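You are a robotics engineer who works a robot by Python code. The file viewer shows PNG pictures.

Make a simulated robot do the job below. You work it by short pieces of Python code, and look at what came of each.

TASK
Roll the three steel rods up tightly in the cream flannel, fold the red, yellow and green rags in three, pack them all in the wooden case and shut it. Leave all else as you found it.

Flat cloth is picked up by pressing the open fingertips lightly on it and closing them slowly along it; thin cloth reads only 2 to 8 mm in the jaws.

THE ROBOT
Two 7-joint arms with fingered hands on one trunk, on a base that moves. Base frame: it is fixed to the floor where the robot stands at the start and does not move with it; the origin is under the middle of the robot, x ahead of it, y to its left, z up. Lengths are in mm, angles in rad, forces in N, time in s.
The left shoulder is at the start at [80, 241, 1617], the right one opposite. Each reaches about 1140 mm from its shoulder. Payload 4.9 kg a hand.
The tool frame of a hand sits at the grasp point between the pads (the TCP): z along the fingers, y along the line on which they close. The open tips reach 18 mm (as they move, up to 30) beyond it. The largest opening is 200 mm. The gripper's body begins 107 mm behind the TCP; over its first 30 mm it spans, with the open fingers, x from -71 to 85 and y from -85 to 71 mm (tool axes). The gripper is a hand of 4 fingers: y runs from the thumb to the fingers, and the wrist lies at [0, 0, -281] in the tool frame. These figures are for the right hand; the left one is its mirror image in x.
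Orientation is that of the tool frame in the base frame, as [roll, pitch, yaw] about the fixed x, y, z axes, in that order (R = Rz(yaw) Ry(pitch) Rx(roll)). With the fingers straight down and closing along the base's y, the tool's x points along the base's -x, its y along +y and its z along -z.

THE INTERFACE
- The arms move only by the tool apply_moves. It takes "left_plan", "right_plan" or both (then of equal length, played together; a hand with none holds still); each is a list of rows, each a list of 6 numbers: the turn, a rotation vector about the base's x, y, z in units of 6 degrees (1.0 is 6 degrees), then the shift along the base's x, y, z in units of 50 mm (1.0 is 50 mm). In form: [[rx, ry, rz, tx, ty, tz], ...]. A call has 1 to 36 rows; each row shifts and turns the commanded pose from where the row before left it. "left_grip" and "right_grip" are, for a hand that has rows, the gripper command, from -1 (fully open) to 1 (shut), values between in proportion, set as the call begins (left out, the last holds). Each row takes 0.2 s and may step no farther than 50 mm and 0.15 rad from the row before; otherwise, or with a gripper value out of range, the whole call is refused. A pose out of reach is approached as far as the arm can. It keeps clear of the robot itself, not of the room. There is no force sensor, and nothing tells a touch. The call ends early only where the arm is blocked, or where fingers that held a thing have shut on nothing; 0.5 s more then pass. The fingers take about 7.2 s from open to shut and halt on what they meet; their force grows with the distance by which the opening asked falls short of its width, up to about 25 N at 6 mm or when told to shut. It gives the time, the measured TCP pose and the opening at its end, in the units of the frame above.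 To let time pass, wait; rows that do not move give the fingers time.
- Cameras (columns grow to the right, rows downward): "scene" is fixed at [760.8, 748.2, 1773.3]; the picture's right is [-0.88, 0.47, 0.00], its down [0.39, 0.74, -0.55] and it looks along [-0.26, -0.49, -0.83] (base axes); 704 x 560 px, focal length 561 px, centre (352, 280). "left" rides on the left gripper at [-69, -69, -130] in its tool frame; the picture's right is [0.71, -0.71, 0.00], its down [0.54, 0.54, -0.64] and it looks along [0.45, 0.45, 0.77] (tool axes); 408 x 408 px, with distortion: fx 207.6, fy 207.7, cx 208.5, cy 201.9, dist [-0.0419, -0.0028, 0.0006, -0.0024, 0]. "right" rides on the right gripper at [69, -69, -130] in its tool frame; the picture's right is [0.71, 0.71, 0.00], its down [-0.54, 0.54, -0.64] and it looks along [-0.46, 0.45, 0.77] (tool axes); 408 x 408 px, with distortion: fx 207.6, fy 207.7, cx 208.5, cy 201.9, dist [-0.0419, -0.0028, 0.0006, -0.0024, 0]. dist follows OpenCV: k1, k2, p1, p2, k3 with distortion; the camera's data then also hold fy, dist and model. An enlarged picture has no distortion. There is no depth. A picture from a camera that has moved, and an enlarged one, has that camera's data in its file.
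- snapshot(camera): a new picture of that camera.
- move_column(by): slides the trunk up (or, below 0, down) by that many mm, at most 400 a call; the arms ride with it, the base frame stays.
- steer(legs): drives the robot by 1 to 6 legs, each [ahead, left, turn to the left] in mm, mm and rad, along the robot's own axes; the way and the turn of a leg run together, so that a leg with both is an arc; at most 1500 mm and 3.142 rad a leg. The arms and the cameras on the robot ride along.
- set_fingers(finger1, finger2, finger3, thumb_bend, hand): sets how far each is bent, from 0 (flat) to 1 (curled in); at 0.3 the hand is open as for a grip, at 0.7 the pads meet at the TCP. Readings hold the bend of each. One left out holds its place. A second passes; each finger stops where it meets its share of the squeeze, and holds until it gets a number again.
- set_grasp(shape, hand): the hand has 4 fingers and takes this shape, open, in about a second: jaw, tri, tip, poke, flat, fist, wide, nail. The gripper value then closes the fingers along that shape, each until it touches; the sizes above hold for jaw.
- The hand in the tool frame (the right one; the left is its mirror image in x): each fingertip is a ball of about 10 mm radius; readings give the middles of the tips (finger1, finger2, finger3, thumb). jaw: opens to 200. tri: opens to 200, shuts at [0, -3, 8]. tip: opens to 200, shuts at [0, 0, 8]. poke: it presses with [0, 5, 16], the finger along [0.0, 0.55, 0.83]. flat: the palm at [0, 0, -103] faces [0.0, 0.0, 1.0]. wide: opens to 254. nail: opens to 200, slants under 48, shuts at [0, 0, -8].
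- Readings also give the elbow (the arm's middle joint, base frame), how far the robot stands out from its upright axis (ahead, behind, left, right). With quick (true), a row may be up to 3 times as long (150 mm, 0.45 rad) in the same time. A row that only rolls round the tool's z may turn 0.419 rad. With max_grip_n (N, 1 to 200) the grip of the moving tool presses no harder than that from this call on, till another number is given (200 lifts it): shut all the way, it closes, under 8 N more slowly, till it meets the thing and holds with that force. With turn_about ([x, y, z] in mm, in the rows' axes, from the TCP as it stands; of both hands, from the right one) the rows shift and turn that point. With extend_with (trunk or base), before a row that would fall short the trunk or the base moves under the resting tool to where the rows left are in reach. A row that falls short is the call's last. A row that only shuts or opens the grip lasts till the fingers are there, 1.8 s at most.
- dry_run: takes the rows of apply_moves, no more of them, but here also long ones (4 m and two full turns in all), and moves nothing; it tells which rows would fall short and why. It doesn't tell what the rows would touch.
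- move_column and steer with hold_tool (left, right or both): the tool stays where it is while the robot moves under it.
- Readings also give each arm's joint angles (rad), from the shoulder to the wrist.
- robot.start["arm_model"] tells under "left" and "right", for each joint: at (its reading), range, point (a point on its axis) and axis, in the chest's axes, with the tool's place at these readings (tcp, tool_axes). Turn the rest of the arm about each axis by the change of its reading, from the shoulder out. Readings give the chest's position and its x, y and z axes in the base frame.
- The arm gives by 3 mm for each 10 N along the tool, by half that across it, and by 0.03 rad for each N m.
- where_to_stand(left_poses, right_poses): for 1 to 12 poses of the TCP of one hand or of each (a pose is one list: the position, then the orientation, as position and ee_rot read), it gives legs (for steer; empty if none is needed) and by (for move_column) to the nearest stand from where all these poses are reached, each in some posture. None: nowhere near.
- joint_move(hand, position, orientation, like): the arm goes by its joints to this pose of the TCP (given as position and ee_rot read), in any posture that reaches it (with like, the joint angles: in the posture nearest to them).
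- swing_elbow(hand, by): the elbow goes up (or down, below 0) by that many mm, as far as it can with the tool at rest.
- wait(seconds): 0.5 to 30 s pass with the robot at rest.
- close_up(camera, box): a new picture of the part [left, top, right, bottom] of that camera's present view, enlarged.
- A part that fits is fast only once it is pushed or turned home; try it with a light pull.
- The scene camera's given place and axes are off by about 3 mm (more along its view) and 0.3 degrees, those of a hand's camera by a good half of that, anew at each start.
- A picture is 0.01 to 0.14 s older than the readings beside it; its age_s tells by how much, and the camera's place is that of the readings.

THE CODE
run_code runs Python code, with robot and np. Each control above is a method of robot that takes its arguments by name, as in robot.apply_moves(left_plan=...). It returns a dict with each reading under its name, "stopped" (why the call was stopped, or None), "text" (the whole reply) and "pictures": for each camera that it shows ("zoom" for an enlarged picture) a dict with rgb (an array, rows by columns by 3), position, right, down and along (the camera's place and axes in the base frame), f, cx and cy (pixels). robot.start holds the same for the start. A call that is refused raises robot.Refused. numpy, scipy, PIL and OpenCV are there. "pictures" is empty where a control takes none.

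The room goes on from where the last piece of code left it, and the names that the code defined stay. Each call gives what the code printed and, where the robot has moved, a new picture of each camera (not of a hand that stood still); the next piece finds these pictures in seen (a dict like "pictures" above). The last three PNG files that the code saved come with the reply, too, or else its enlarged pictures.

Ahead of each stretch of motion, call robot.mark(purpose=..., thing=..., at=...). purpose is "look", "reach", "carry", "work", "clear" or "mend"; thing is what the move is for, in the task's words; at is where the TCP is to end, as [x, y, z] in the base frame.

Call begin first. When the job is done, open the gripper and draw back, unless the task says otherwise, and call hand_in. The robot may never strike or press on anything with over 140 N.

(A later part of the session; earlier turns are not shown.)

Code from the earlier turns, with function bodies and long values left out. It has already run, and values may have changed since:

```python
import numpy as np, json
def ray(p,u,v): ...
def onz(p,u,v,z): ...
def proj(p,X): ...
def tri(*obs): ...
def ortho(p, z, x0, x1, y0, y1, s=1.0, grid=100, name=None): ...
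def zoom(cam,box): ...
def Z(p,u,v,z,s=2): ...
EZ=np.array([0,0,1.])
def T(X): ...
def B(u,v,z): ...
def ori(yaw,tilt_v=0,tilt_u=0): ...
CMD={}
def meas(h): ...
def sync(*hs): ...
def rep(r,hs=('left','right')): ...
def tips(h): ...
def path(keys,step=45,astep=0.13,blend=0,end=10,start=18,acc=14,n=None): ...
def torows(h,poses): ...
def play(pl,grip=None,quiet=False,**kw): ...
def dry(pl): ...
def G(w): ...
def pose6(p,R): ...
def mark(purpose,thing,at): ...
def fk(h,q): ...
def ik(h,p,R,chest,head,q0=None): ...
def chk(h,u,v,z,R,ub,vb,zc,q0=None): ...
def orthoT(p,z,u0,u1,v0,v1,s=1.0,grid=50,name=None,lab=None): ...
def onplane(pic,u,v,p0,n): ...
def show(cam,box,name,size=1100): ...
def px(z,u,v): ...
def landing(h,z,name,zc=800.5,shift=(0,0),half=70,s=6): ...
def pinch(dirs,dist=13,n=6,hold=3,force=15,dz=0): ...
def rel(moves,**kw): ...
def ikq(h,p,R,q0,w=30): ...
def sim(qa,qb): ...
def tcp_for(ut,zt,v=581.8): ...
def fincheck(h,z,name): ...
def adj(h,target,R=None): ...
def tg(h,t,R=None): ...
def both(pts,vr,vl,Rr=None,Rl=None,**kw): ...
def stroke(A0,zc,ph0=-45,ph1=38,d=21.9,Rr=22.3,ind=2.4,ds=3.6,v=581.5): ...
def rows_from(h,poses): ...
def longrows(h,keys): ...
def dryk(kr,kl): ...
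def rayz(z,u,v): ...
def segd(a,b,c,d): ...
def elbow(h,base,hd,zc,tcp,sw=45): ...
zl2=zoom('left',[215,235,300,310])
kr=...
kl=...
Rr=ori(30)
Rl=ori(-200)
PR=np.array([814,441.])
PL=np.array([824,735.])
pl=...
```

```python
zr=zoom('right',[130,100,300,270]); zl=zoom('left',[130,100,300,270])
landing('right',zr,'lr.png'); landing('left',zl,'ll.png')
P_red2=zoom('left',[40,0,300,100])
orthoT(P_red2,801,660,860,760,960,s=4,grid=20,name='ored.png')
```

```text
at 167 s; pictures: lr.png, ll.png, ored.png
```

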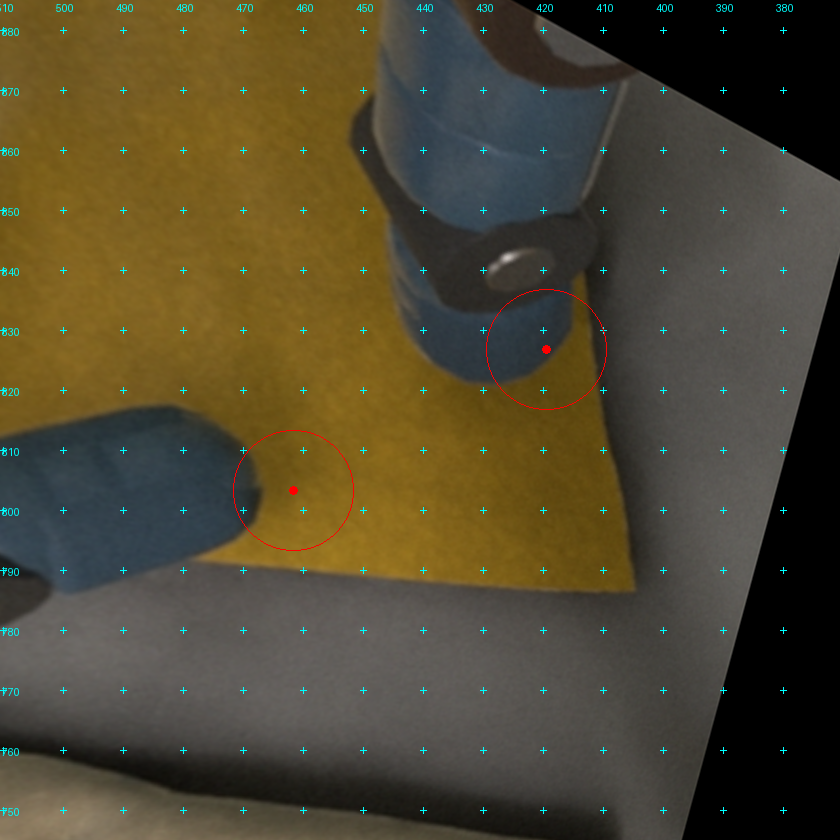

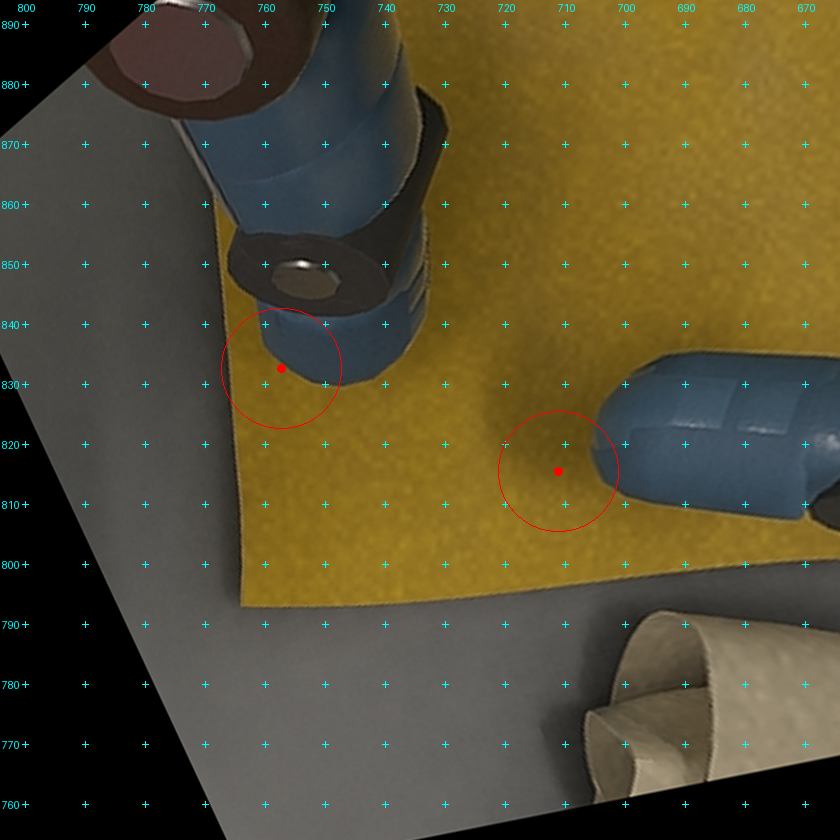

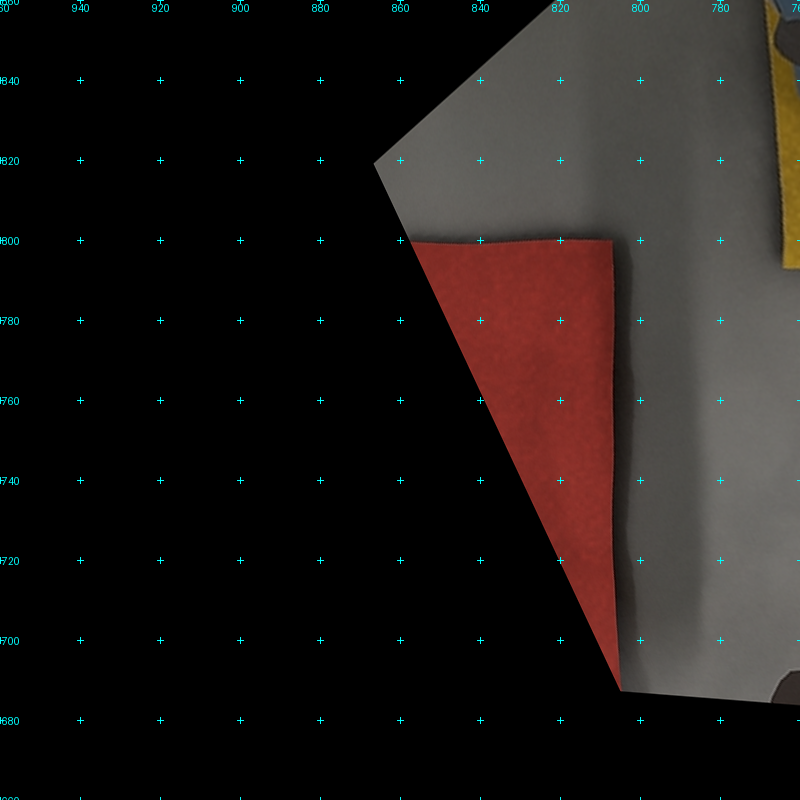

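```python
def inward(h):  # towards the finger (tool +y), level
    d=CMD[h][1].apply([0,1,0]); d[2]=0; return d/np.linalg.norm(d)
def pinch2(hs,dist=11,n=5,hold=3,g=1.0,force=15,dirs=None):
    pl={}
    for h in hs:
        p,R=CMD[h]; d=(dirs or {}).get(h,inward(h))
        pl[h]=[(p+d*dist*min(1,(i+1)/n),R) for i in range(n+hold)]
    return play(pl,grip={h:g for h in hs},max_grip_n=force)
def down(tgt,Rs_=None,**kw):
    ks={}
    for h,t in tgt.items():
        a=adj(h,t,(Rs_ or {}).get(h)); ks[h]=[a]
    return play(path(ks,n=kw.pop('n',3)),**kw)
print(adj('right',(814,440.5,817.6)),CMD['right'])
r=down({'right':(814,440.5,817.6),'left':(824,734.5,817.6)})
r=pinch2(('right','left'))
print(tips('right'),tips('left'))
mark('carry','yellow rag: to the free front of the table',B(425,280,820))
r=play(rel({'right':[(0,0,45)],'left':[(0,0,45)]}))
```

```text
(array([726. , 574.2, 818.3]), Rotation.from_matrix(array([[-0.8, -0.6,  0. ],
                            [-0.6,  0.8,  0. ],
                            [-0. ,  0. , -1. ]]))) (array([726.5, 574.3, 832.4]), Rotation.from_matrix(array([[-0.8, -0.6,  0. ],
                            [-0.6,  0.8,  0. ],
                            [-0. ,  0. , -1. ]])))
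right t=168.3 T [814.2 441.3 819.6] err [0.1 0.8 1.3] rot err 0.2 w 31.0 tip bend [0.0, 0.65, 0.0, 0.64] q [0.202, 0.951, -1.391, 0.827, 0.99, -1.278, -1.438]
left t=168.3 T [824.3 734.8 820. ] err [ 1.  -0.6  2.5] rot err 0.4 w 30.6 tip bend [0.0, 0.64, 0.0, 0.64] q [0.482, 0.972, -1.497, 0.909, 1.03, -1.264, -1.428]
right t=170.4 T [809.2 450.6 821.7] err [0.6 0.5 3.4] rot err 0.2 w 0.0 tip bend [0.16, 0.69, 0.16, 0.7] q [0.199, 0.948, -1.389, 0.846, 0.983, -1.286, -1.419]
left t=170.4 T [820.6 723.1 821.4] err [ 1.  -1.9  3.9] rot err 0.3 w 0.0 tip bend [0.13, 0.69, 0.13, 0.7] q [0.478, 0.967, -1.496, 0.929, 1.025, -1.271, -1.407]
[[696.7 386.1 824.1]
 [805.1 460.1 812.7]
 [922.1 515.4 823.8]
 [812.6 443.  811. ]] [[694.5 769.1 823.8]
 [817.2 712.5 812.6]
 [947.1 678.  824.6]
 [822.9 730.  811.8]]
right t=171.5 T [808.9 450.5 863.2] err [ 0.3  0.4 -0.1] rot err 0.2 w 0.0 tip bend [0.26, 0.69, 0.26, 0.7] q [0.265, 0.981, -1.417, 0.988, 0.993, -1.367, -1.356]
left t=171.5 T [820.3 723.3 862.7] err [ 0.7 -1.7  0.2] rot err 0.3 w 0.0 tip bend [0.26, 0.69, 0.23, 0.7] q [0.534, 0.995, -1.492, 1.058, 1.018, -1.356, -1.358]
at 172 s; pictures: scene, right, left
```

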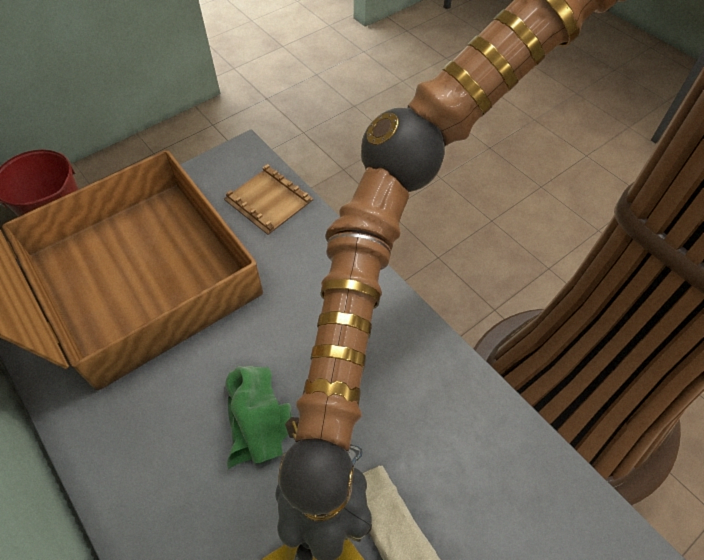

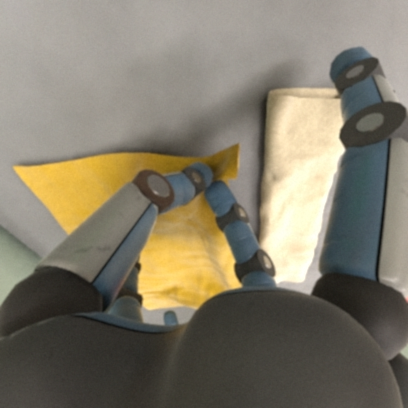

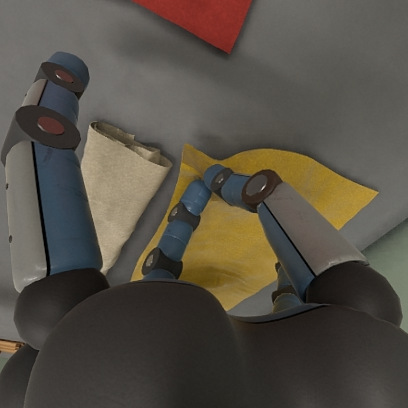

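```python
pr=T(meas('right'));pl_=T(meas('left'))
way=[(803,450,960),(772,448,1062),(705,415,1072),(686,288,1068),(560,285.5,938),(472,285.5,852),(432,285.5,829),(424,285.5,823.5)]
def lw(u,v,z):
    f=(809-u)/385
    return (u+11.4-6.4*f,v+273+4*min(1,2*f+.2),z)
ks={'right':[adj('right',w) for w in way],'left':[adj('left',lw(*w)) for w in way]}
pl=path(ks,step=32,blend=30,end=6)
print(len(pl['right'])); print(dry(pl))
```

```text
Traceback (most recent call last):
  File "code76", line 2, in <module>
    pr=T(meas('right'));pl_=T(meas('left'))
  File "code5", line 7, in T
    def T(X): X=np.array(X,float);return np.array([X@U,X@V,X[2]])
                ~~~~~~~~^^^^^^^^^
ValueError: setting an array element with a sequence. The requested array has an inhomogeneous shape after 1 dimensions. The detected shape was (2,) + inhomogeneous part.
at 172 s; pictures: none, as the robot has not moved
```

```python
way=[(803,450,960),(772,448,1062),(705,415,1072),(686,288,1068),(560,285.5,938),(472,285.5,852),(432,285.5,829),(424,285.5,823.5)]
def lw(u,v,z):
    f=(809-u)/385
    return (u+11.4-6.4*f,v+273+4*min(1,2*f+.2),z)
ks={'right':[adj('right',w) for w in way],'left':[adj('left',lw(*w)) for w in way]}
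pl=path(ks,step=32,blend=30,end=6)
print(len(pl['right'])); print(dry(pl))
for a,b in zip(pl['right'],pl['left']): print(T(a[0]),T(b[0])-T(a[0]))
```

```text
26
every row is in reach
left fingertips at the last pose, as now bent (base frame): [[212.0, 649.0, 818.0], [323.0, 618.0, 814.0], [443.0, 608.0, 819.0], [327.0, 637.0, 814.0]]
right fingertips at the last pose, as now bent (base frame): [[279.0, 280.0, 817.0], [362.0, 364.0, 813.0], [457.0, 429.0, 817.0], [373.0, 348.0, 813.0]]
{'stopped': None, 'text': 'every row is in reach\nleft fingertips at the last pose, as now bent (base frame): [[212.0, 649.0, 818.0], [323.0, 618.0, 814.0], [443.0, 608.0, 819.0], [327.0, 637.0, 814.0]]\nright fingertips at the last pose, as now bent (base frame): [[279.0, 280.0, 817.0], [362.0, 364.0, 813.0], [457.0, 429.0, 817.0], [373.0, 348.0, 813.0]]', 'every row is in reach': '', 'left fingertips at the last pose, as now bent (base frame)': [[212.0, 649.0, 818.0], [323.0, 618.0, 814.0], [443.0, 608.0, 819.0], [327.0, 637.0, 814.0]], 'right fingertips at the last pose, as now bent (base frame)': [[279.0, 280.0, 817.0], [362.0, 364.0, 813.0], [457.0, 429.0, 817.0], [373.0, 348.0, 813.0]], 'pictures': {}}
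[807.5 450.  881. ] [ 11.  275.1  -0.7]
[805.5 449.8 912.4] [ 10.9 275.5  -0.5]
[802.4 449.6 943.6] [ 10.9 275.8  -0.4]
[796.9 449.3 974.5] [ 10.8 276.1  -0.3]
[ 788.8  448.6 1004.7] [ 10.7 276.3  -0.3]
[ 778.2  447.  1032.9] [ 10.5 276.5  -0.3]
[ 762.6  441.8 1054.1] [ 10.2 276.9  -0.3]
[ 740.5  430.9 1065.1] [  9.9 277.3  -0.3]
[ 718.5  414.  1069.5] [  9.5 277.8  -0.3]
[ 704.2  390.  1070.8] [  9.3 278.1  -0.3]
[ 696.9  360.7 1070.3] [  9.1 278.2  -0.3]
[ 691.4  330.6 1068.7] [  9.1 278.3  -0.3]
[ 683.3  305.4 1063.4] [  8.9 278.4  -0.3]
[ 669.   291.5 1050.3] [  8.7 278.5  -0.3]
[ 649.2  287.4 1030.4] [  8.4 278.6  -0.3]
[ 627.6  286.5 1008.1] [  8.  278.8  -0.3]
[605.7 286.  985.6] [  7.6 278.9  -0.3]
[583.9 285.6 963.1] [  7.3 279.   -0.3]
[561.8 285.3 940.7] [  6.9 279.1  -0.3]
[539.6 285.2 918.6] [  6.5 279.1  -0.3]
[517.2 285.1 896.6] [  6.2 279.1  -0.3]
[494.4 285.1 875. ] [  5.8 279.1  -0.3]
[470.6 285.1 855. ] [  5.4 279.1  -0.3]
[445.1 285.1 837.1] [  5.  279.1  -0.3]
[428.7 285.1 826.7] [  4.7 279.1  -0.3]
[423.7 285.1 823.6] [  4.6 279.1  -0.3]
at 172 s; pictures: scene
```

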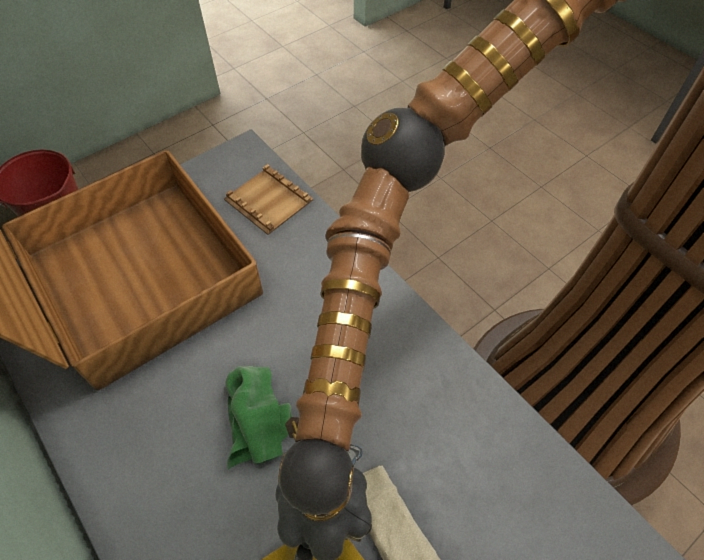

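```python
def lw(u,v,z):
    f=(809-u)/385
    return (u+11.4-6.4*f,v+272.3,z)
ks={'right':[adj('right',w) for w in way],'left':[adj('left',lw(*w)) for w in way]}
pl=path(ks,step=32,blend=30,end=6)
r=play(pl)
zs=show('scene',[280,330,640,560],'zs.png')
orthoT(zs,801,380,800,180,660,s=2.2,grid=20,name='os.png')
```

```text
right t=178.0 T [423.8 285.7 823. ] err [ 0.   0.5 -0.6] rot err 0.3 w 0.0 tip bend [0.26, 0.69, 0.26, 0.7] q [1.419, 0.866, -2.306, 2.098, 0.606, -1.456, -1.072]
left t=178.0 T [428.5 558.5 824.3] err [ 0.2 -1.   1. ] rot err 0.4 w 0.0 tip bend [0.26, 0.69, 0.26, 0.7] q [0.895, 0.77, -2.149, 1.997, 0.616, -1.525, -0.543]
at 178 s; pictures: scene, right, left, zs.png, os.png
```

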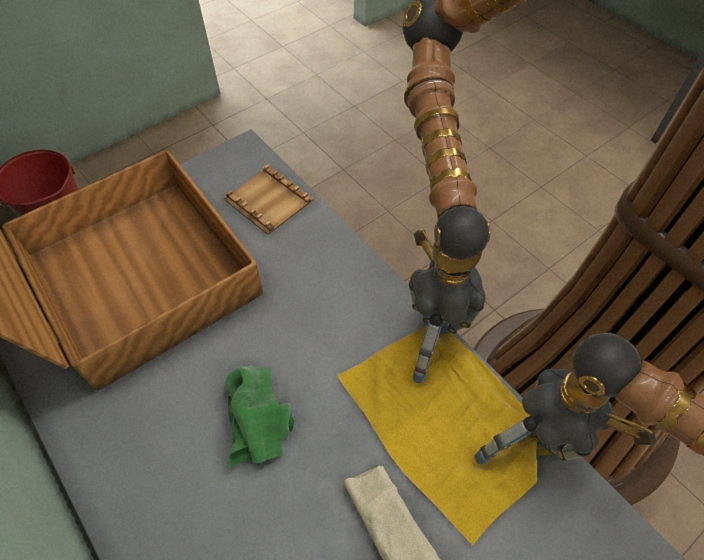

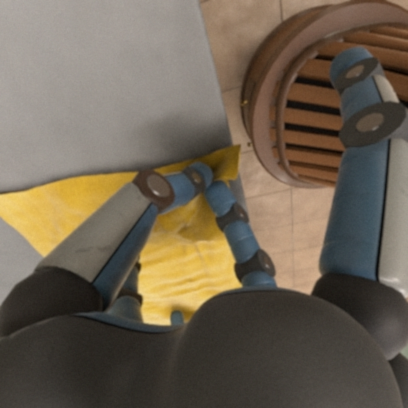

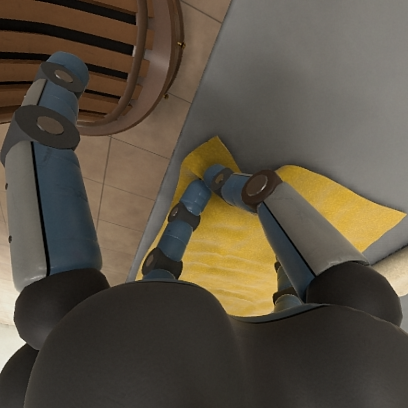

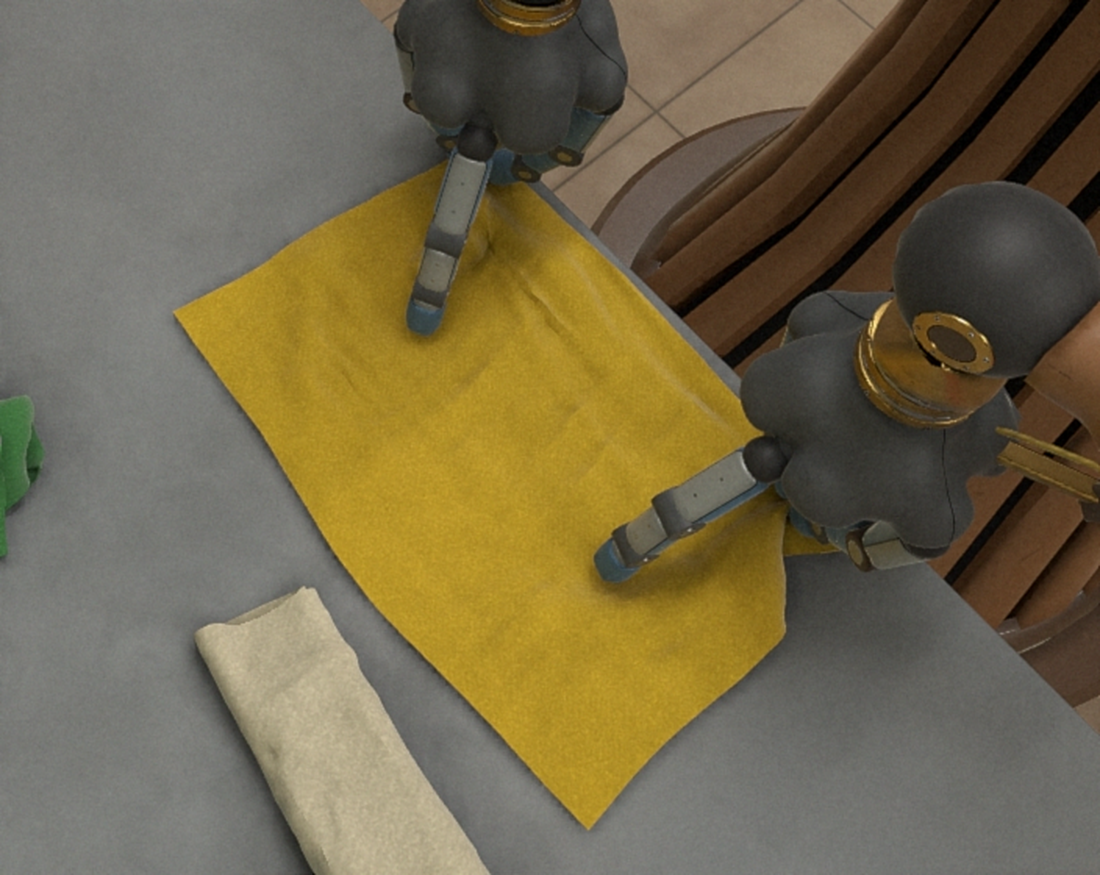

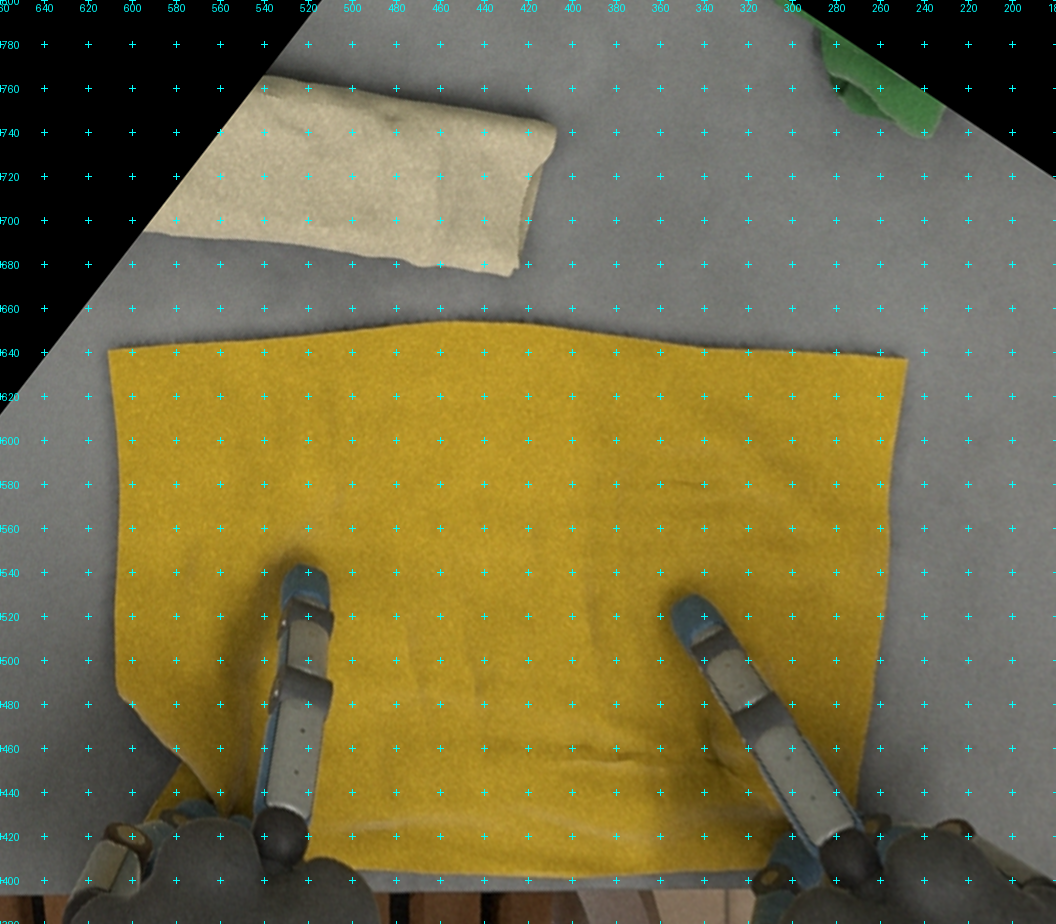

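```python
def unpinch(hs,dist=11,n=5,hold=2,w=30,dz=0,dirs=None):
    pl={}
    for h in hs:
        p,R=CMD[h]; d=-(dirs or {}).get(h,inward(h))
        pl[h]=[(p+d*dist*min(1,(i+1)/n)+EZ*dz*min(1,(i+1)/2),R) for i in range(n+hold)]
    return play(pl,grip={h:G(w) for h in hs})
mark('clear','yellow rag: let go',B(424,276,870))
r=down({'right':(426,285.7,819.3),'left':(430,558.5,819.3)},n=1)
r=unpinch(('right','left'))
print(tips('right'),tips('left'))
r=play(rel({'right':[(0,0,45)],'left':[(0,0,45)]}))
zs=show('scene',[320,310,600,560],'zs.png')
orthoT(zs,801,370,700,200,660,s=2.4,grid=20,name='os.png')
zl=zoom('left',[100,80,408,330]);orthoT(zl,801,370,700,480,680,s=3,grid=20,name='ol.png')
zr=zoom('right',[0,80,308,330]);orthoT(zr,801,370,700,190,390,s=3,grid=20,name='or.png')
```

```text
right t=178.7 T [425.5 285.9 821.7] err [-0.4  0.7  1.8] rot err 0.3 w 0.0 tip bend [0.26, 0.69, 0.26, 0.7] q [1.414, 0.862, -2.3, 2.089, 0.609, -1.454, -1.075]
left t=178.7 T [429.2 558.5 821.3] err [-0.6 -1.   3. ] rot err 0.3 w 0.0 tip bend [0.26, 0.69, 0.26, 0.7] q [0.894, 0.766, -2.149, 1.984, 0.616, -1.518, -0.546]
right t=180.5 T [431.4 276.1 819.5] err [-0.   0.4 -0.4] rot err 0.2 w 28.9 tip bend [0.0, 0.65, 0.05, 0.64] q [1.417, 0.874, -2.293, 2.077, 0.621, -1.438, -1.091]
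left t=180.5 T [434.  569.1 819.3] err [ 0.4 -0.7  1. ] rot err 0.4 w 22.6 tip bend [0.0, 0.66, 0.0, 0.68] q [0.913, 0.784, -2.159, 1.986, 0.623, -1.503, -0.559]
[[305.9 203.9 831.8]
 [419.5 295.6 813.2]
 [549.8 343.9 825.3]
 [442.9 256.4 812.1]] [[298.8 617.7 831.5]
 [427.4 549.1 812.3]
 [571.  520.2 831.3]
 [441.4 590.3 812.8]]
right t=181.7 T [431.6 275.7 864.4] err [ 0.1  0.  -0.5] rot err 0.2 w 29.5 tip bend [0.0, 0.64, 0.0, 0.64] q [1.419, 0.902, -2.243, 2.175, 0.663, -1.52, -1.072]
left t=181.7 T [434.2 569.4 864.1] err [ 0.7 -0.5  0.8] rot err 0.4 w 29.8 tip bend [0.0, 0.64, 0.0, 0.64] q [0.909, 0.81, -2.11, 2.08, 0.665, -1.587, -0.534]
at 182 s; pictures: scene, right, left, os.png, ol.png, or.png
```

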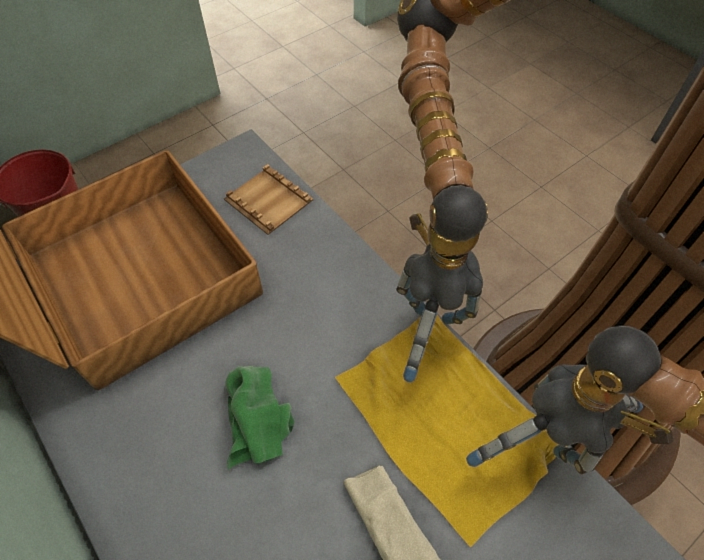

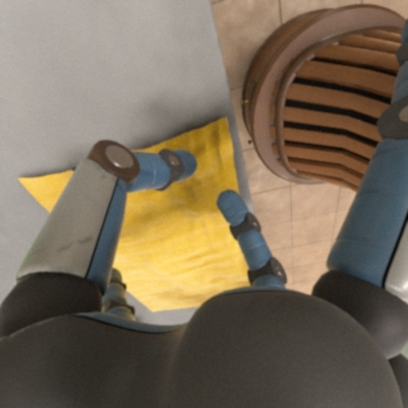

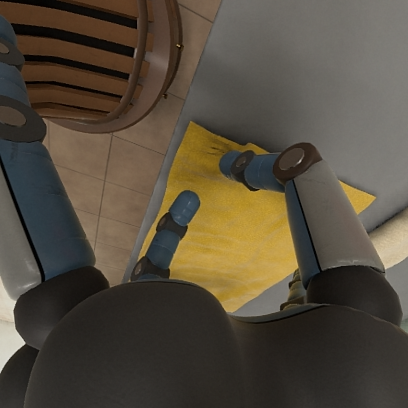

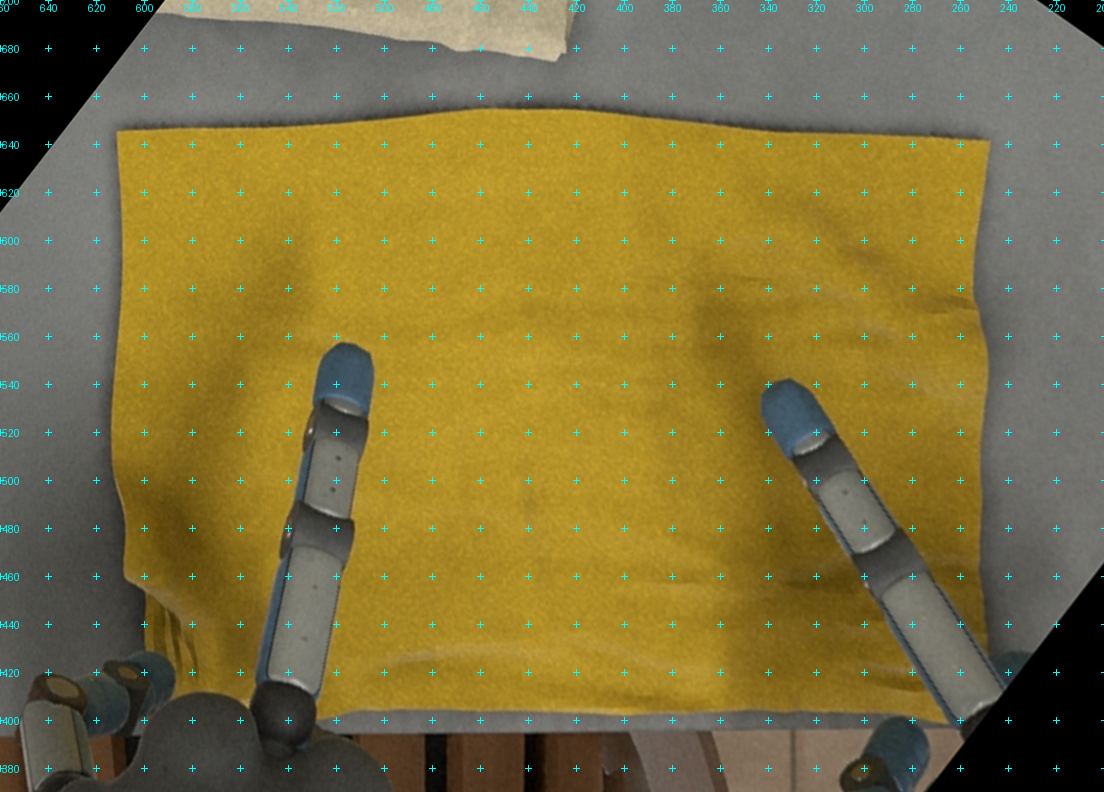

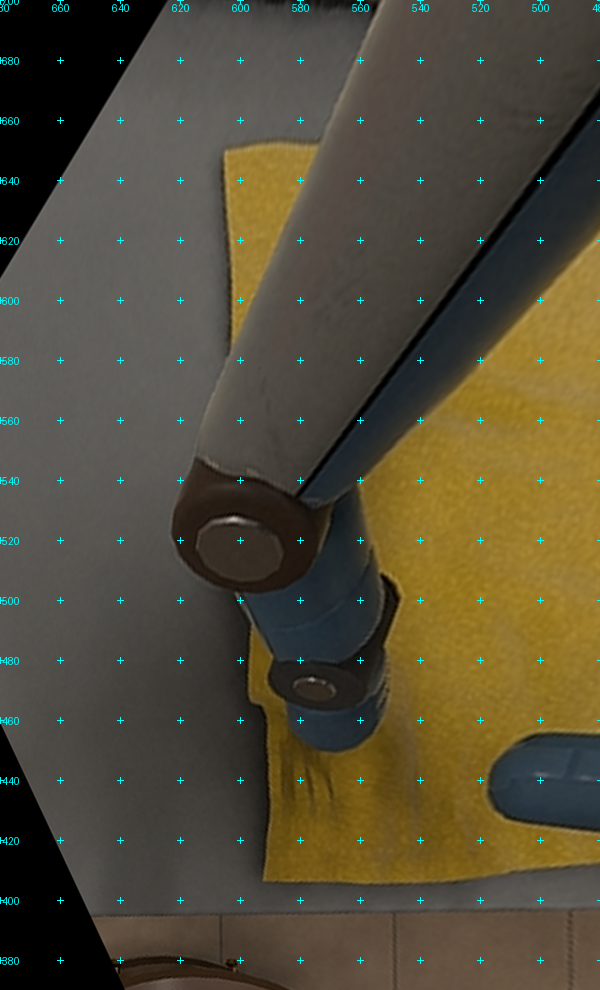

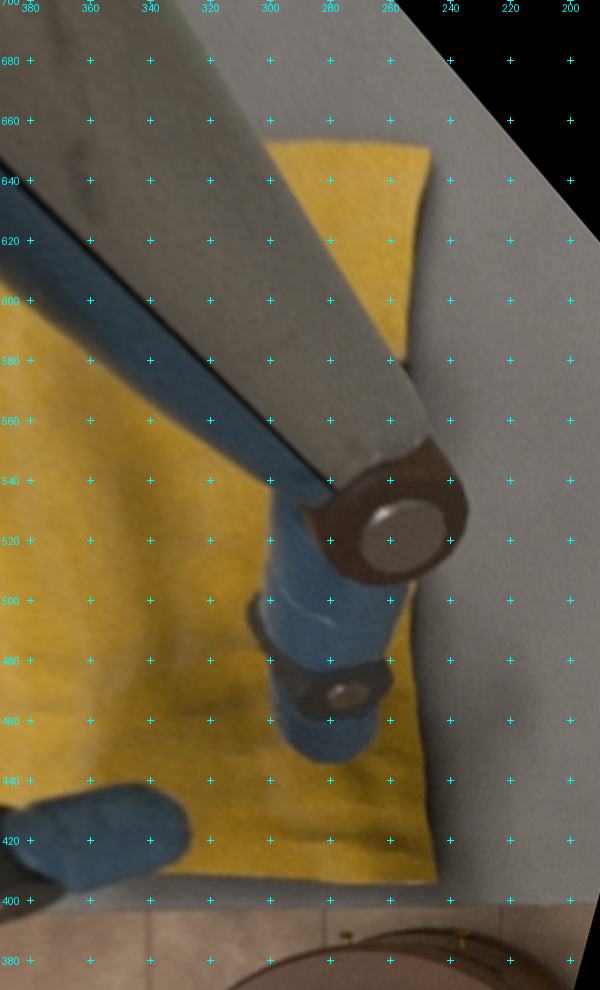

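```python
def handpts(h,p,R,w=30,spare='out'):
    m=-1 if h=='left' else 1; P=[]
    def seg(a,b,r,n=5):
        for t in np.linspace(0,1,n): P.append(list(np.array(a)*(1-t)+np.array(b)*t)+[r])
    t=w/2+10; k=50+0.33*w if w<60 else 70+0.2*(w-60)
    for s in (1,-1):
        seg((0,s*t,8),(0,s*k,-53),12); seg((0,s*k,-53),(0,s*50,-120),14)
        a=(146,-12) if spare=='out' else (116,5)
        seg((s*a[0],0,a[1]),(s*92,0,-62),12); seg((s*92,0,-62),(s*50,0,-120),14)
        seg((s*42,0,-125),(s*42,0,-150),28,2); seg((0,s*42,-125),(0,s*42,-150),28,2)
    seg((0,0,-140),(0,0,-281),52,7); seg((m*69,-69,-130),(m*40,-40,-215),20,4)
    P=np.array(P); return p+R.apply(P[:,:3]),P[:,3]
def clear2(pl,w=30,spare='out'):
    n=len(next(iter(pl.values()))); out=[]
    for i in range(n):
        a=pl['right'][i] if 'right' in pl else CMD['right']; b=pl['left'][i] if 'left' in pl else CMD['left']
        A,ra=handpts('right',*a,w,spare);Bq,rb=handpts('left',*b,w,spare)
        out.append(int((np.linalg.norm(A[:,None]-Bq[None],axis=2)-ra[:,None]-rb[None]).min()))
    return out
pl=path({'right':[tg('right',(430,255,866),ori(-45)),tg('right',(432,251,858),ori(-78)),tg('right',(435,252,832),ori(-84.5))],
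         'left':[tg('left',(570,440,880),ori(-240)),tg('left',(625,290,866),ori(-272)),tg('left',(618,255,832),ori(-278))]},blend=25,astep=0.14)
print(len(pl['right']),clear2(pl)); d=dry(pl)
```

```text
17 [146, 143, 132, 121, 113, 106, 100, 97, 94, 92, 81, 66, 55, 49, 43, 37, 35]
every row is in reach
left fingertips at the last pose, as now bent (base frame): [[560.0, 503.0, 845.0], [540.0, 356.0, 824.0], [570.0, 211.0, 845.0], [590.0, 358.0, 824.0]]
right fingertips at the last pose, as now bent (base frame): [[347.0, 463.0, 845.0], [410.0, 330.0, 824.0], [424.0, 182.0, 846.0], [361.0, 317.0, 824.0]]
at 182 s; pictures: scene
```

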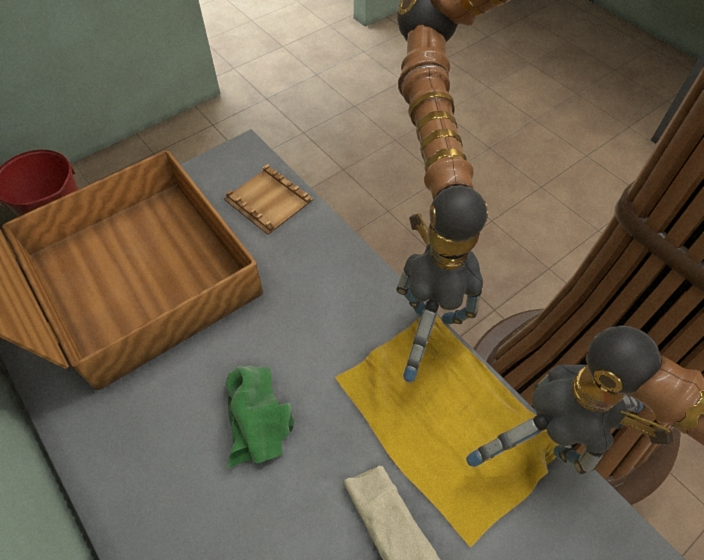

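```python
mark('reach','yellow rag: corners of its right edge',B(435,252,818))
r=play(pl)
zr=zoom('right',[130,100,300,270]); zl=zoom('left',[130,100,300,270])
landing('right',zr,'lr.png'); landing('left',zl,'ll.png')
print(tips('right'),tips('left'))
```

```text
right t=185.6 T [435.8 251.6 832.5] err [0.2 0.1 0.1] rot err 0.3 w 29.5 tip bend [0.0, 0.64, 0.0, 0.64] q [1.58, 0.794, -2.262, 2.103, 0.576, -1.538, 0.744]
left t=185.6 T [618.3 253.8 831.8] err [ 0.7 -1.2  0.4] rot err 0.4 w 29.8 tip bend [0.0, 0.64, 0.0, 0.64] q [-0.246, 1.031, -1.616, 0.958, 1.129, -1.241, -1.986]
[[422.9 396.1 844.6]
 [460.  253.9 824.9]
 [449.5 106.2 846.1]
 [411.1 249.6 824.9]] [[638.8 398.8 845.6]
 [593.4 257.  823.3]
 [598.  109.3 844. ]
 [643.1 250.1 824.6]]
at 186 s; pictures: scene, right, left, lr.png, ll.png
```

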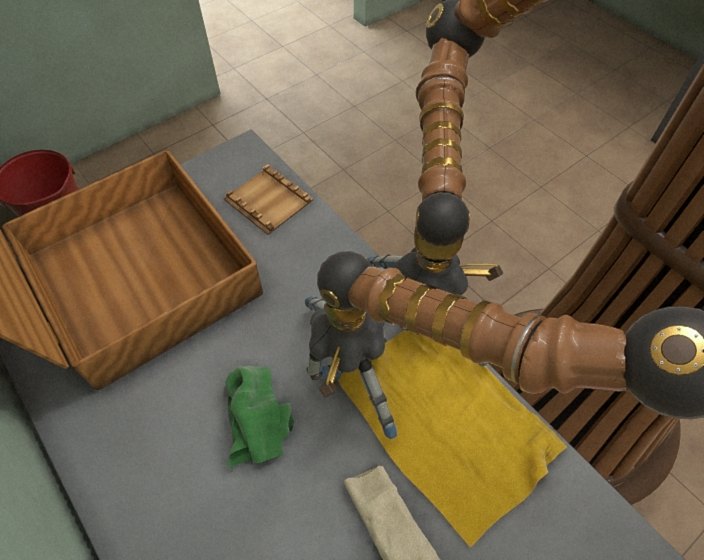

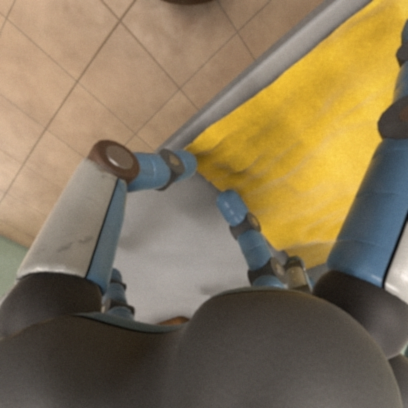

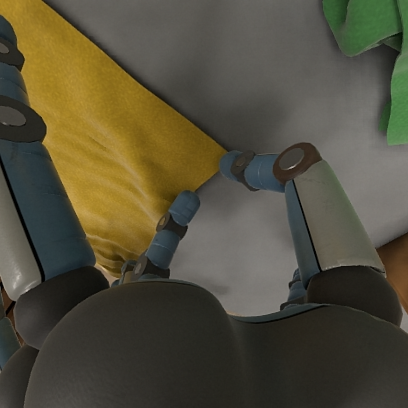

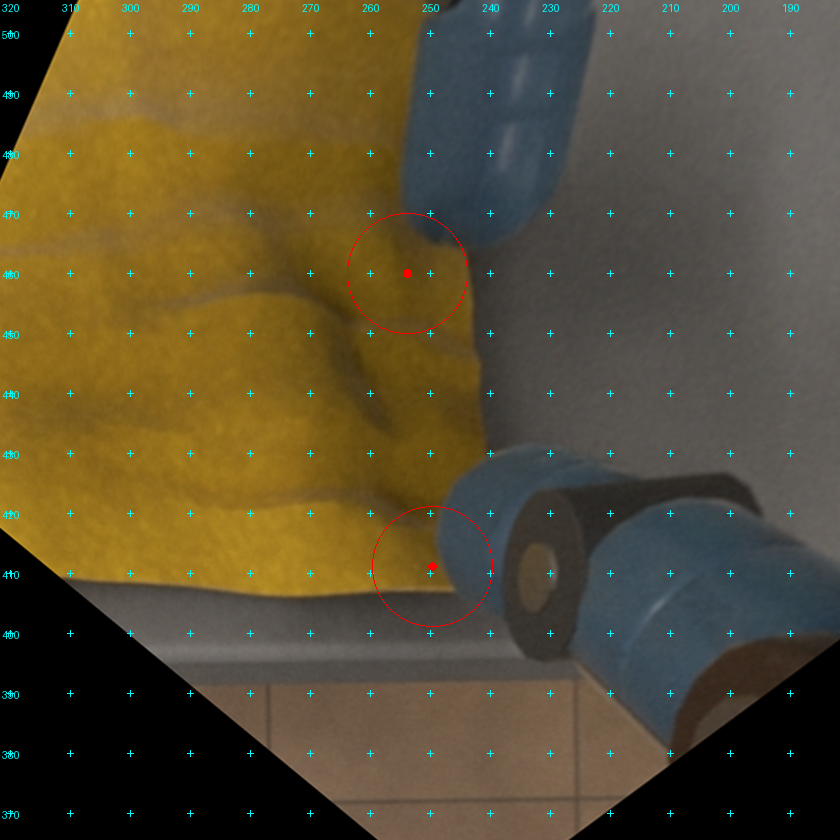

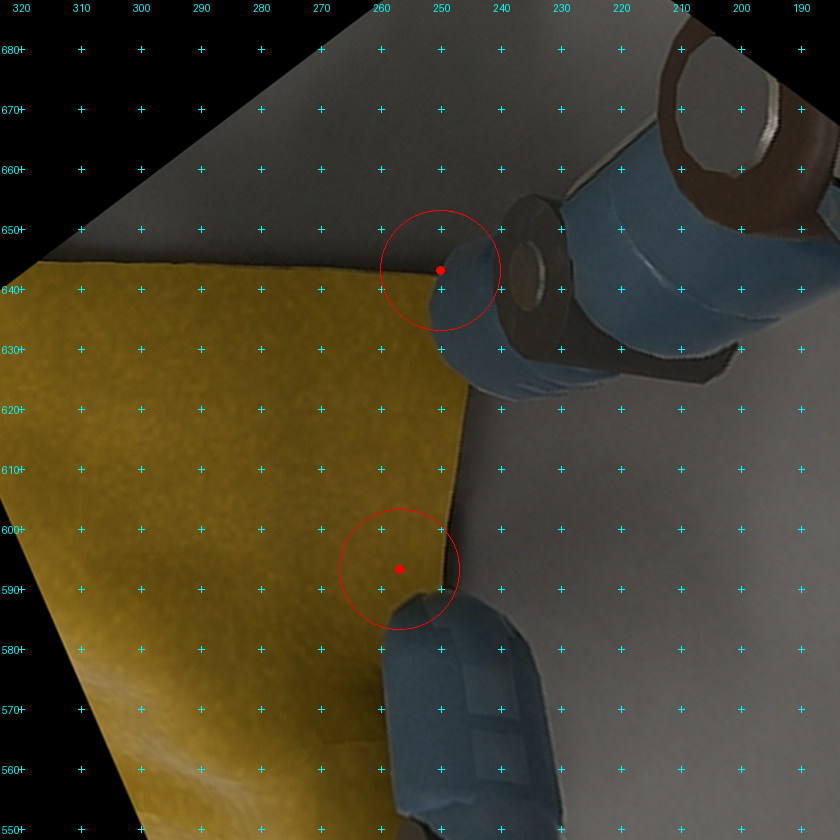

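```python
r=down({'right':(434.8,250.2,817.8),'left':(615.3,254.3,817.8)})
r=pinch2(('right','left'),dist=7)
mark('work','yellow rag: fold the right third over',B(442,468,828))
r=play(rel({'right':[(0,10,32)],'left':[(0,10,32)]}))
zr=show('right',[130,100,300,270],'zr.png',700); zl=show('left',[130,100,300,270],'zl.png',700)
```

```text
right t=186.6 T [434.6 250.3 819.8] err [-0.   0.1  2.1] rot err 0.2 w 30.1 tip bend [0.0, 0.64, 0.0, 0.64] q [1.581, 0.791, -2.279, 2.075, 0.567, -1.506, 0.737]
left t=186.6 T [615.4 253.5 819.7] err [ 0.7 -2.1  2.3] rot err 0.4 w 30.3 tip bend [0.0, 0.64, 0.0, 0.64] q [-0.262, 1.016, -1.611, 0.929, 1.122, -1.222, -1.995]
right t=188.7 T [442.  251.  819.7] err [0.4 0.2 2. ] rot err 0.2 w 0.0 tip bend [0.12, 0.69, 0.13, 0.7] q [1.567, 0.784, -2.26, 2.061, 0.572, -1.51, 0.73]
left t=188.7 T [608.5 255.4 820.6] err [ 0.8 -1.1  3.2] rot err 0.4 w 0.0 tip bend [0.15, 0.7, 0.14, 0.7] q [-0.246, 1.012, -1.618, 0.963, 1.112, -1.23, -1.974]
right t=190.1 T [441.5 260.8 849.9] err [-0.1  0.   0.2] rot err 0.2 w 0.0 tip bend [0.26, 0.69, 0.26, 0.7] q [1.552, 0.785, -2.227, 2.129, 0.59, -1.583, 0.759]
left t=190.1 T [608.9 265.1 849.9] err [ 1.2 -1.4  0.5] rot err 0.4 w 0.0 tip bend [0.26, 0.7, 0.26, 0.7] q [-0.173, 1.044, -1.644, 1.091, 1.11, -1.274, -1.922]
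at 190 s; pictures: scene, right, left, zr.png, zl.png
```

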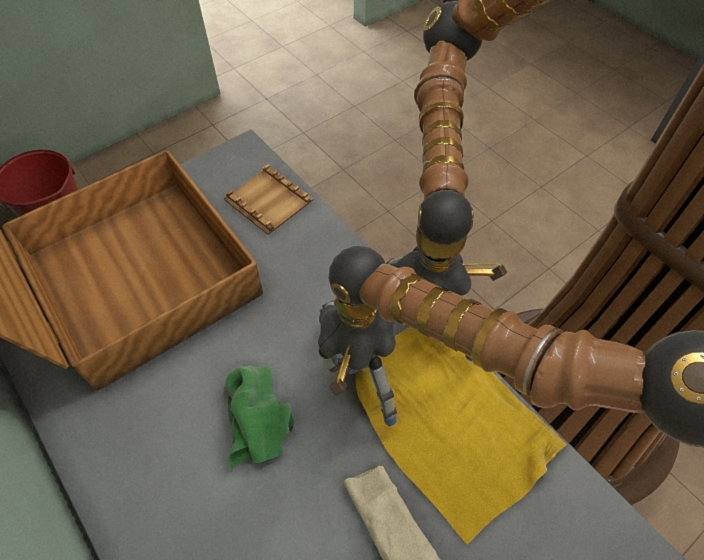

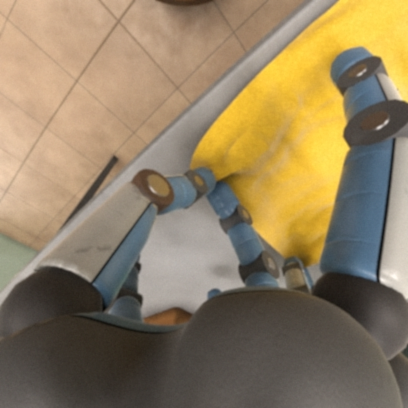

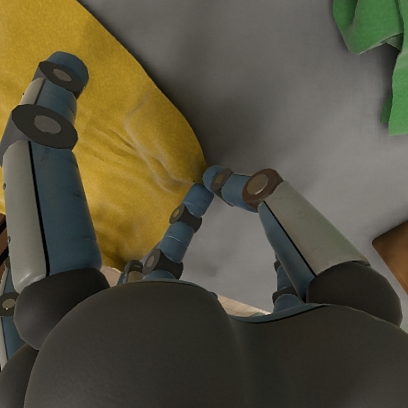

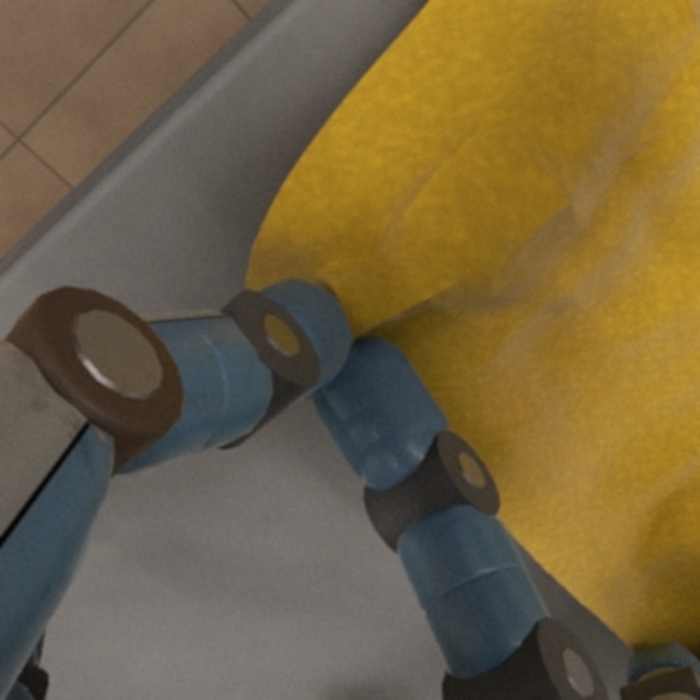

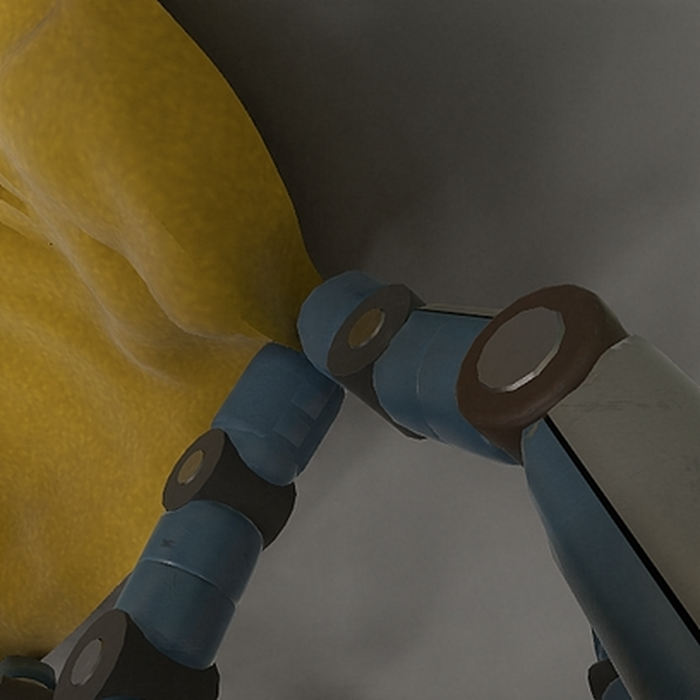

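```python
zs=show('scene',[320,310,600,560],'zs.png')
orthoT(zs,804,370,700,200,660,s=2.4,grid=20,name='os.png')
```

```text
at 190 s; pictures: zs.png, os.png
```

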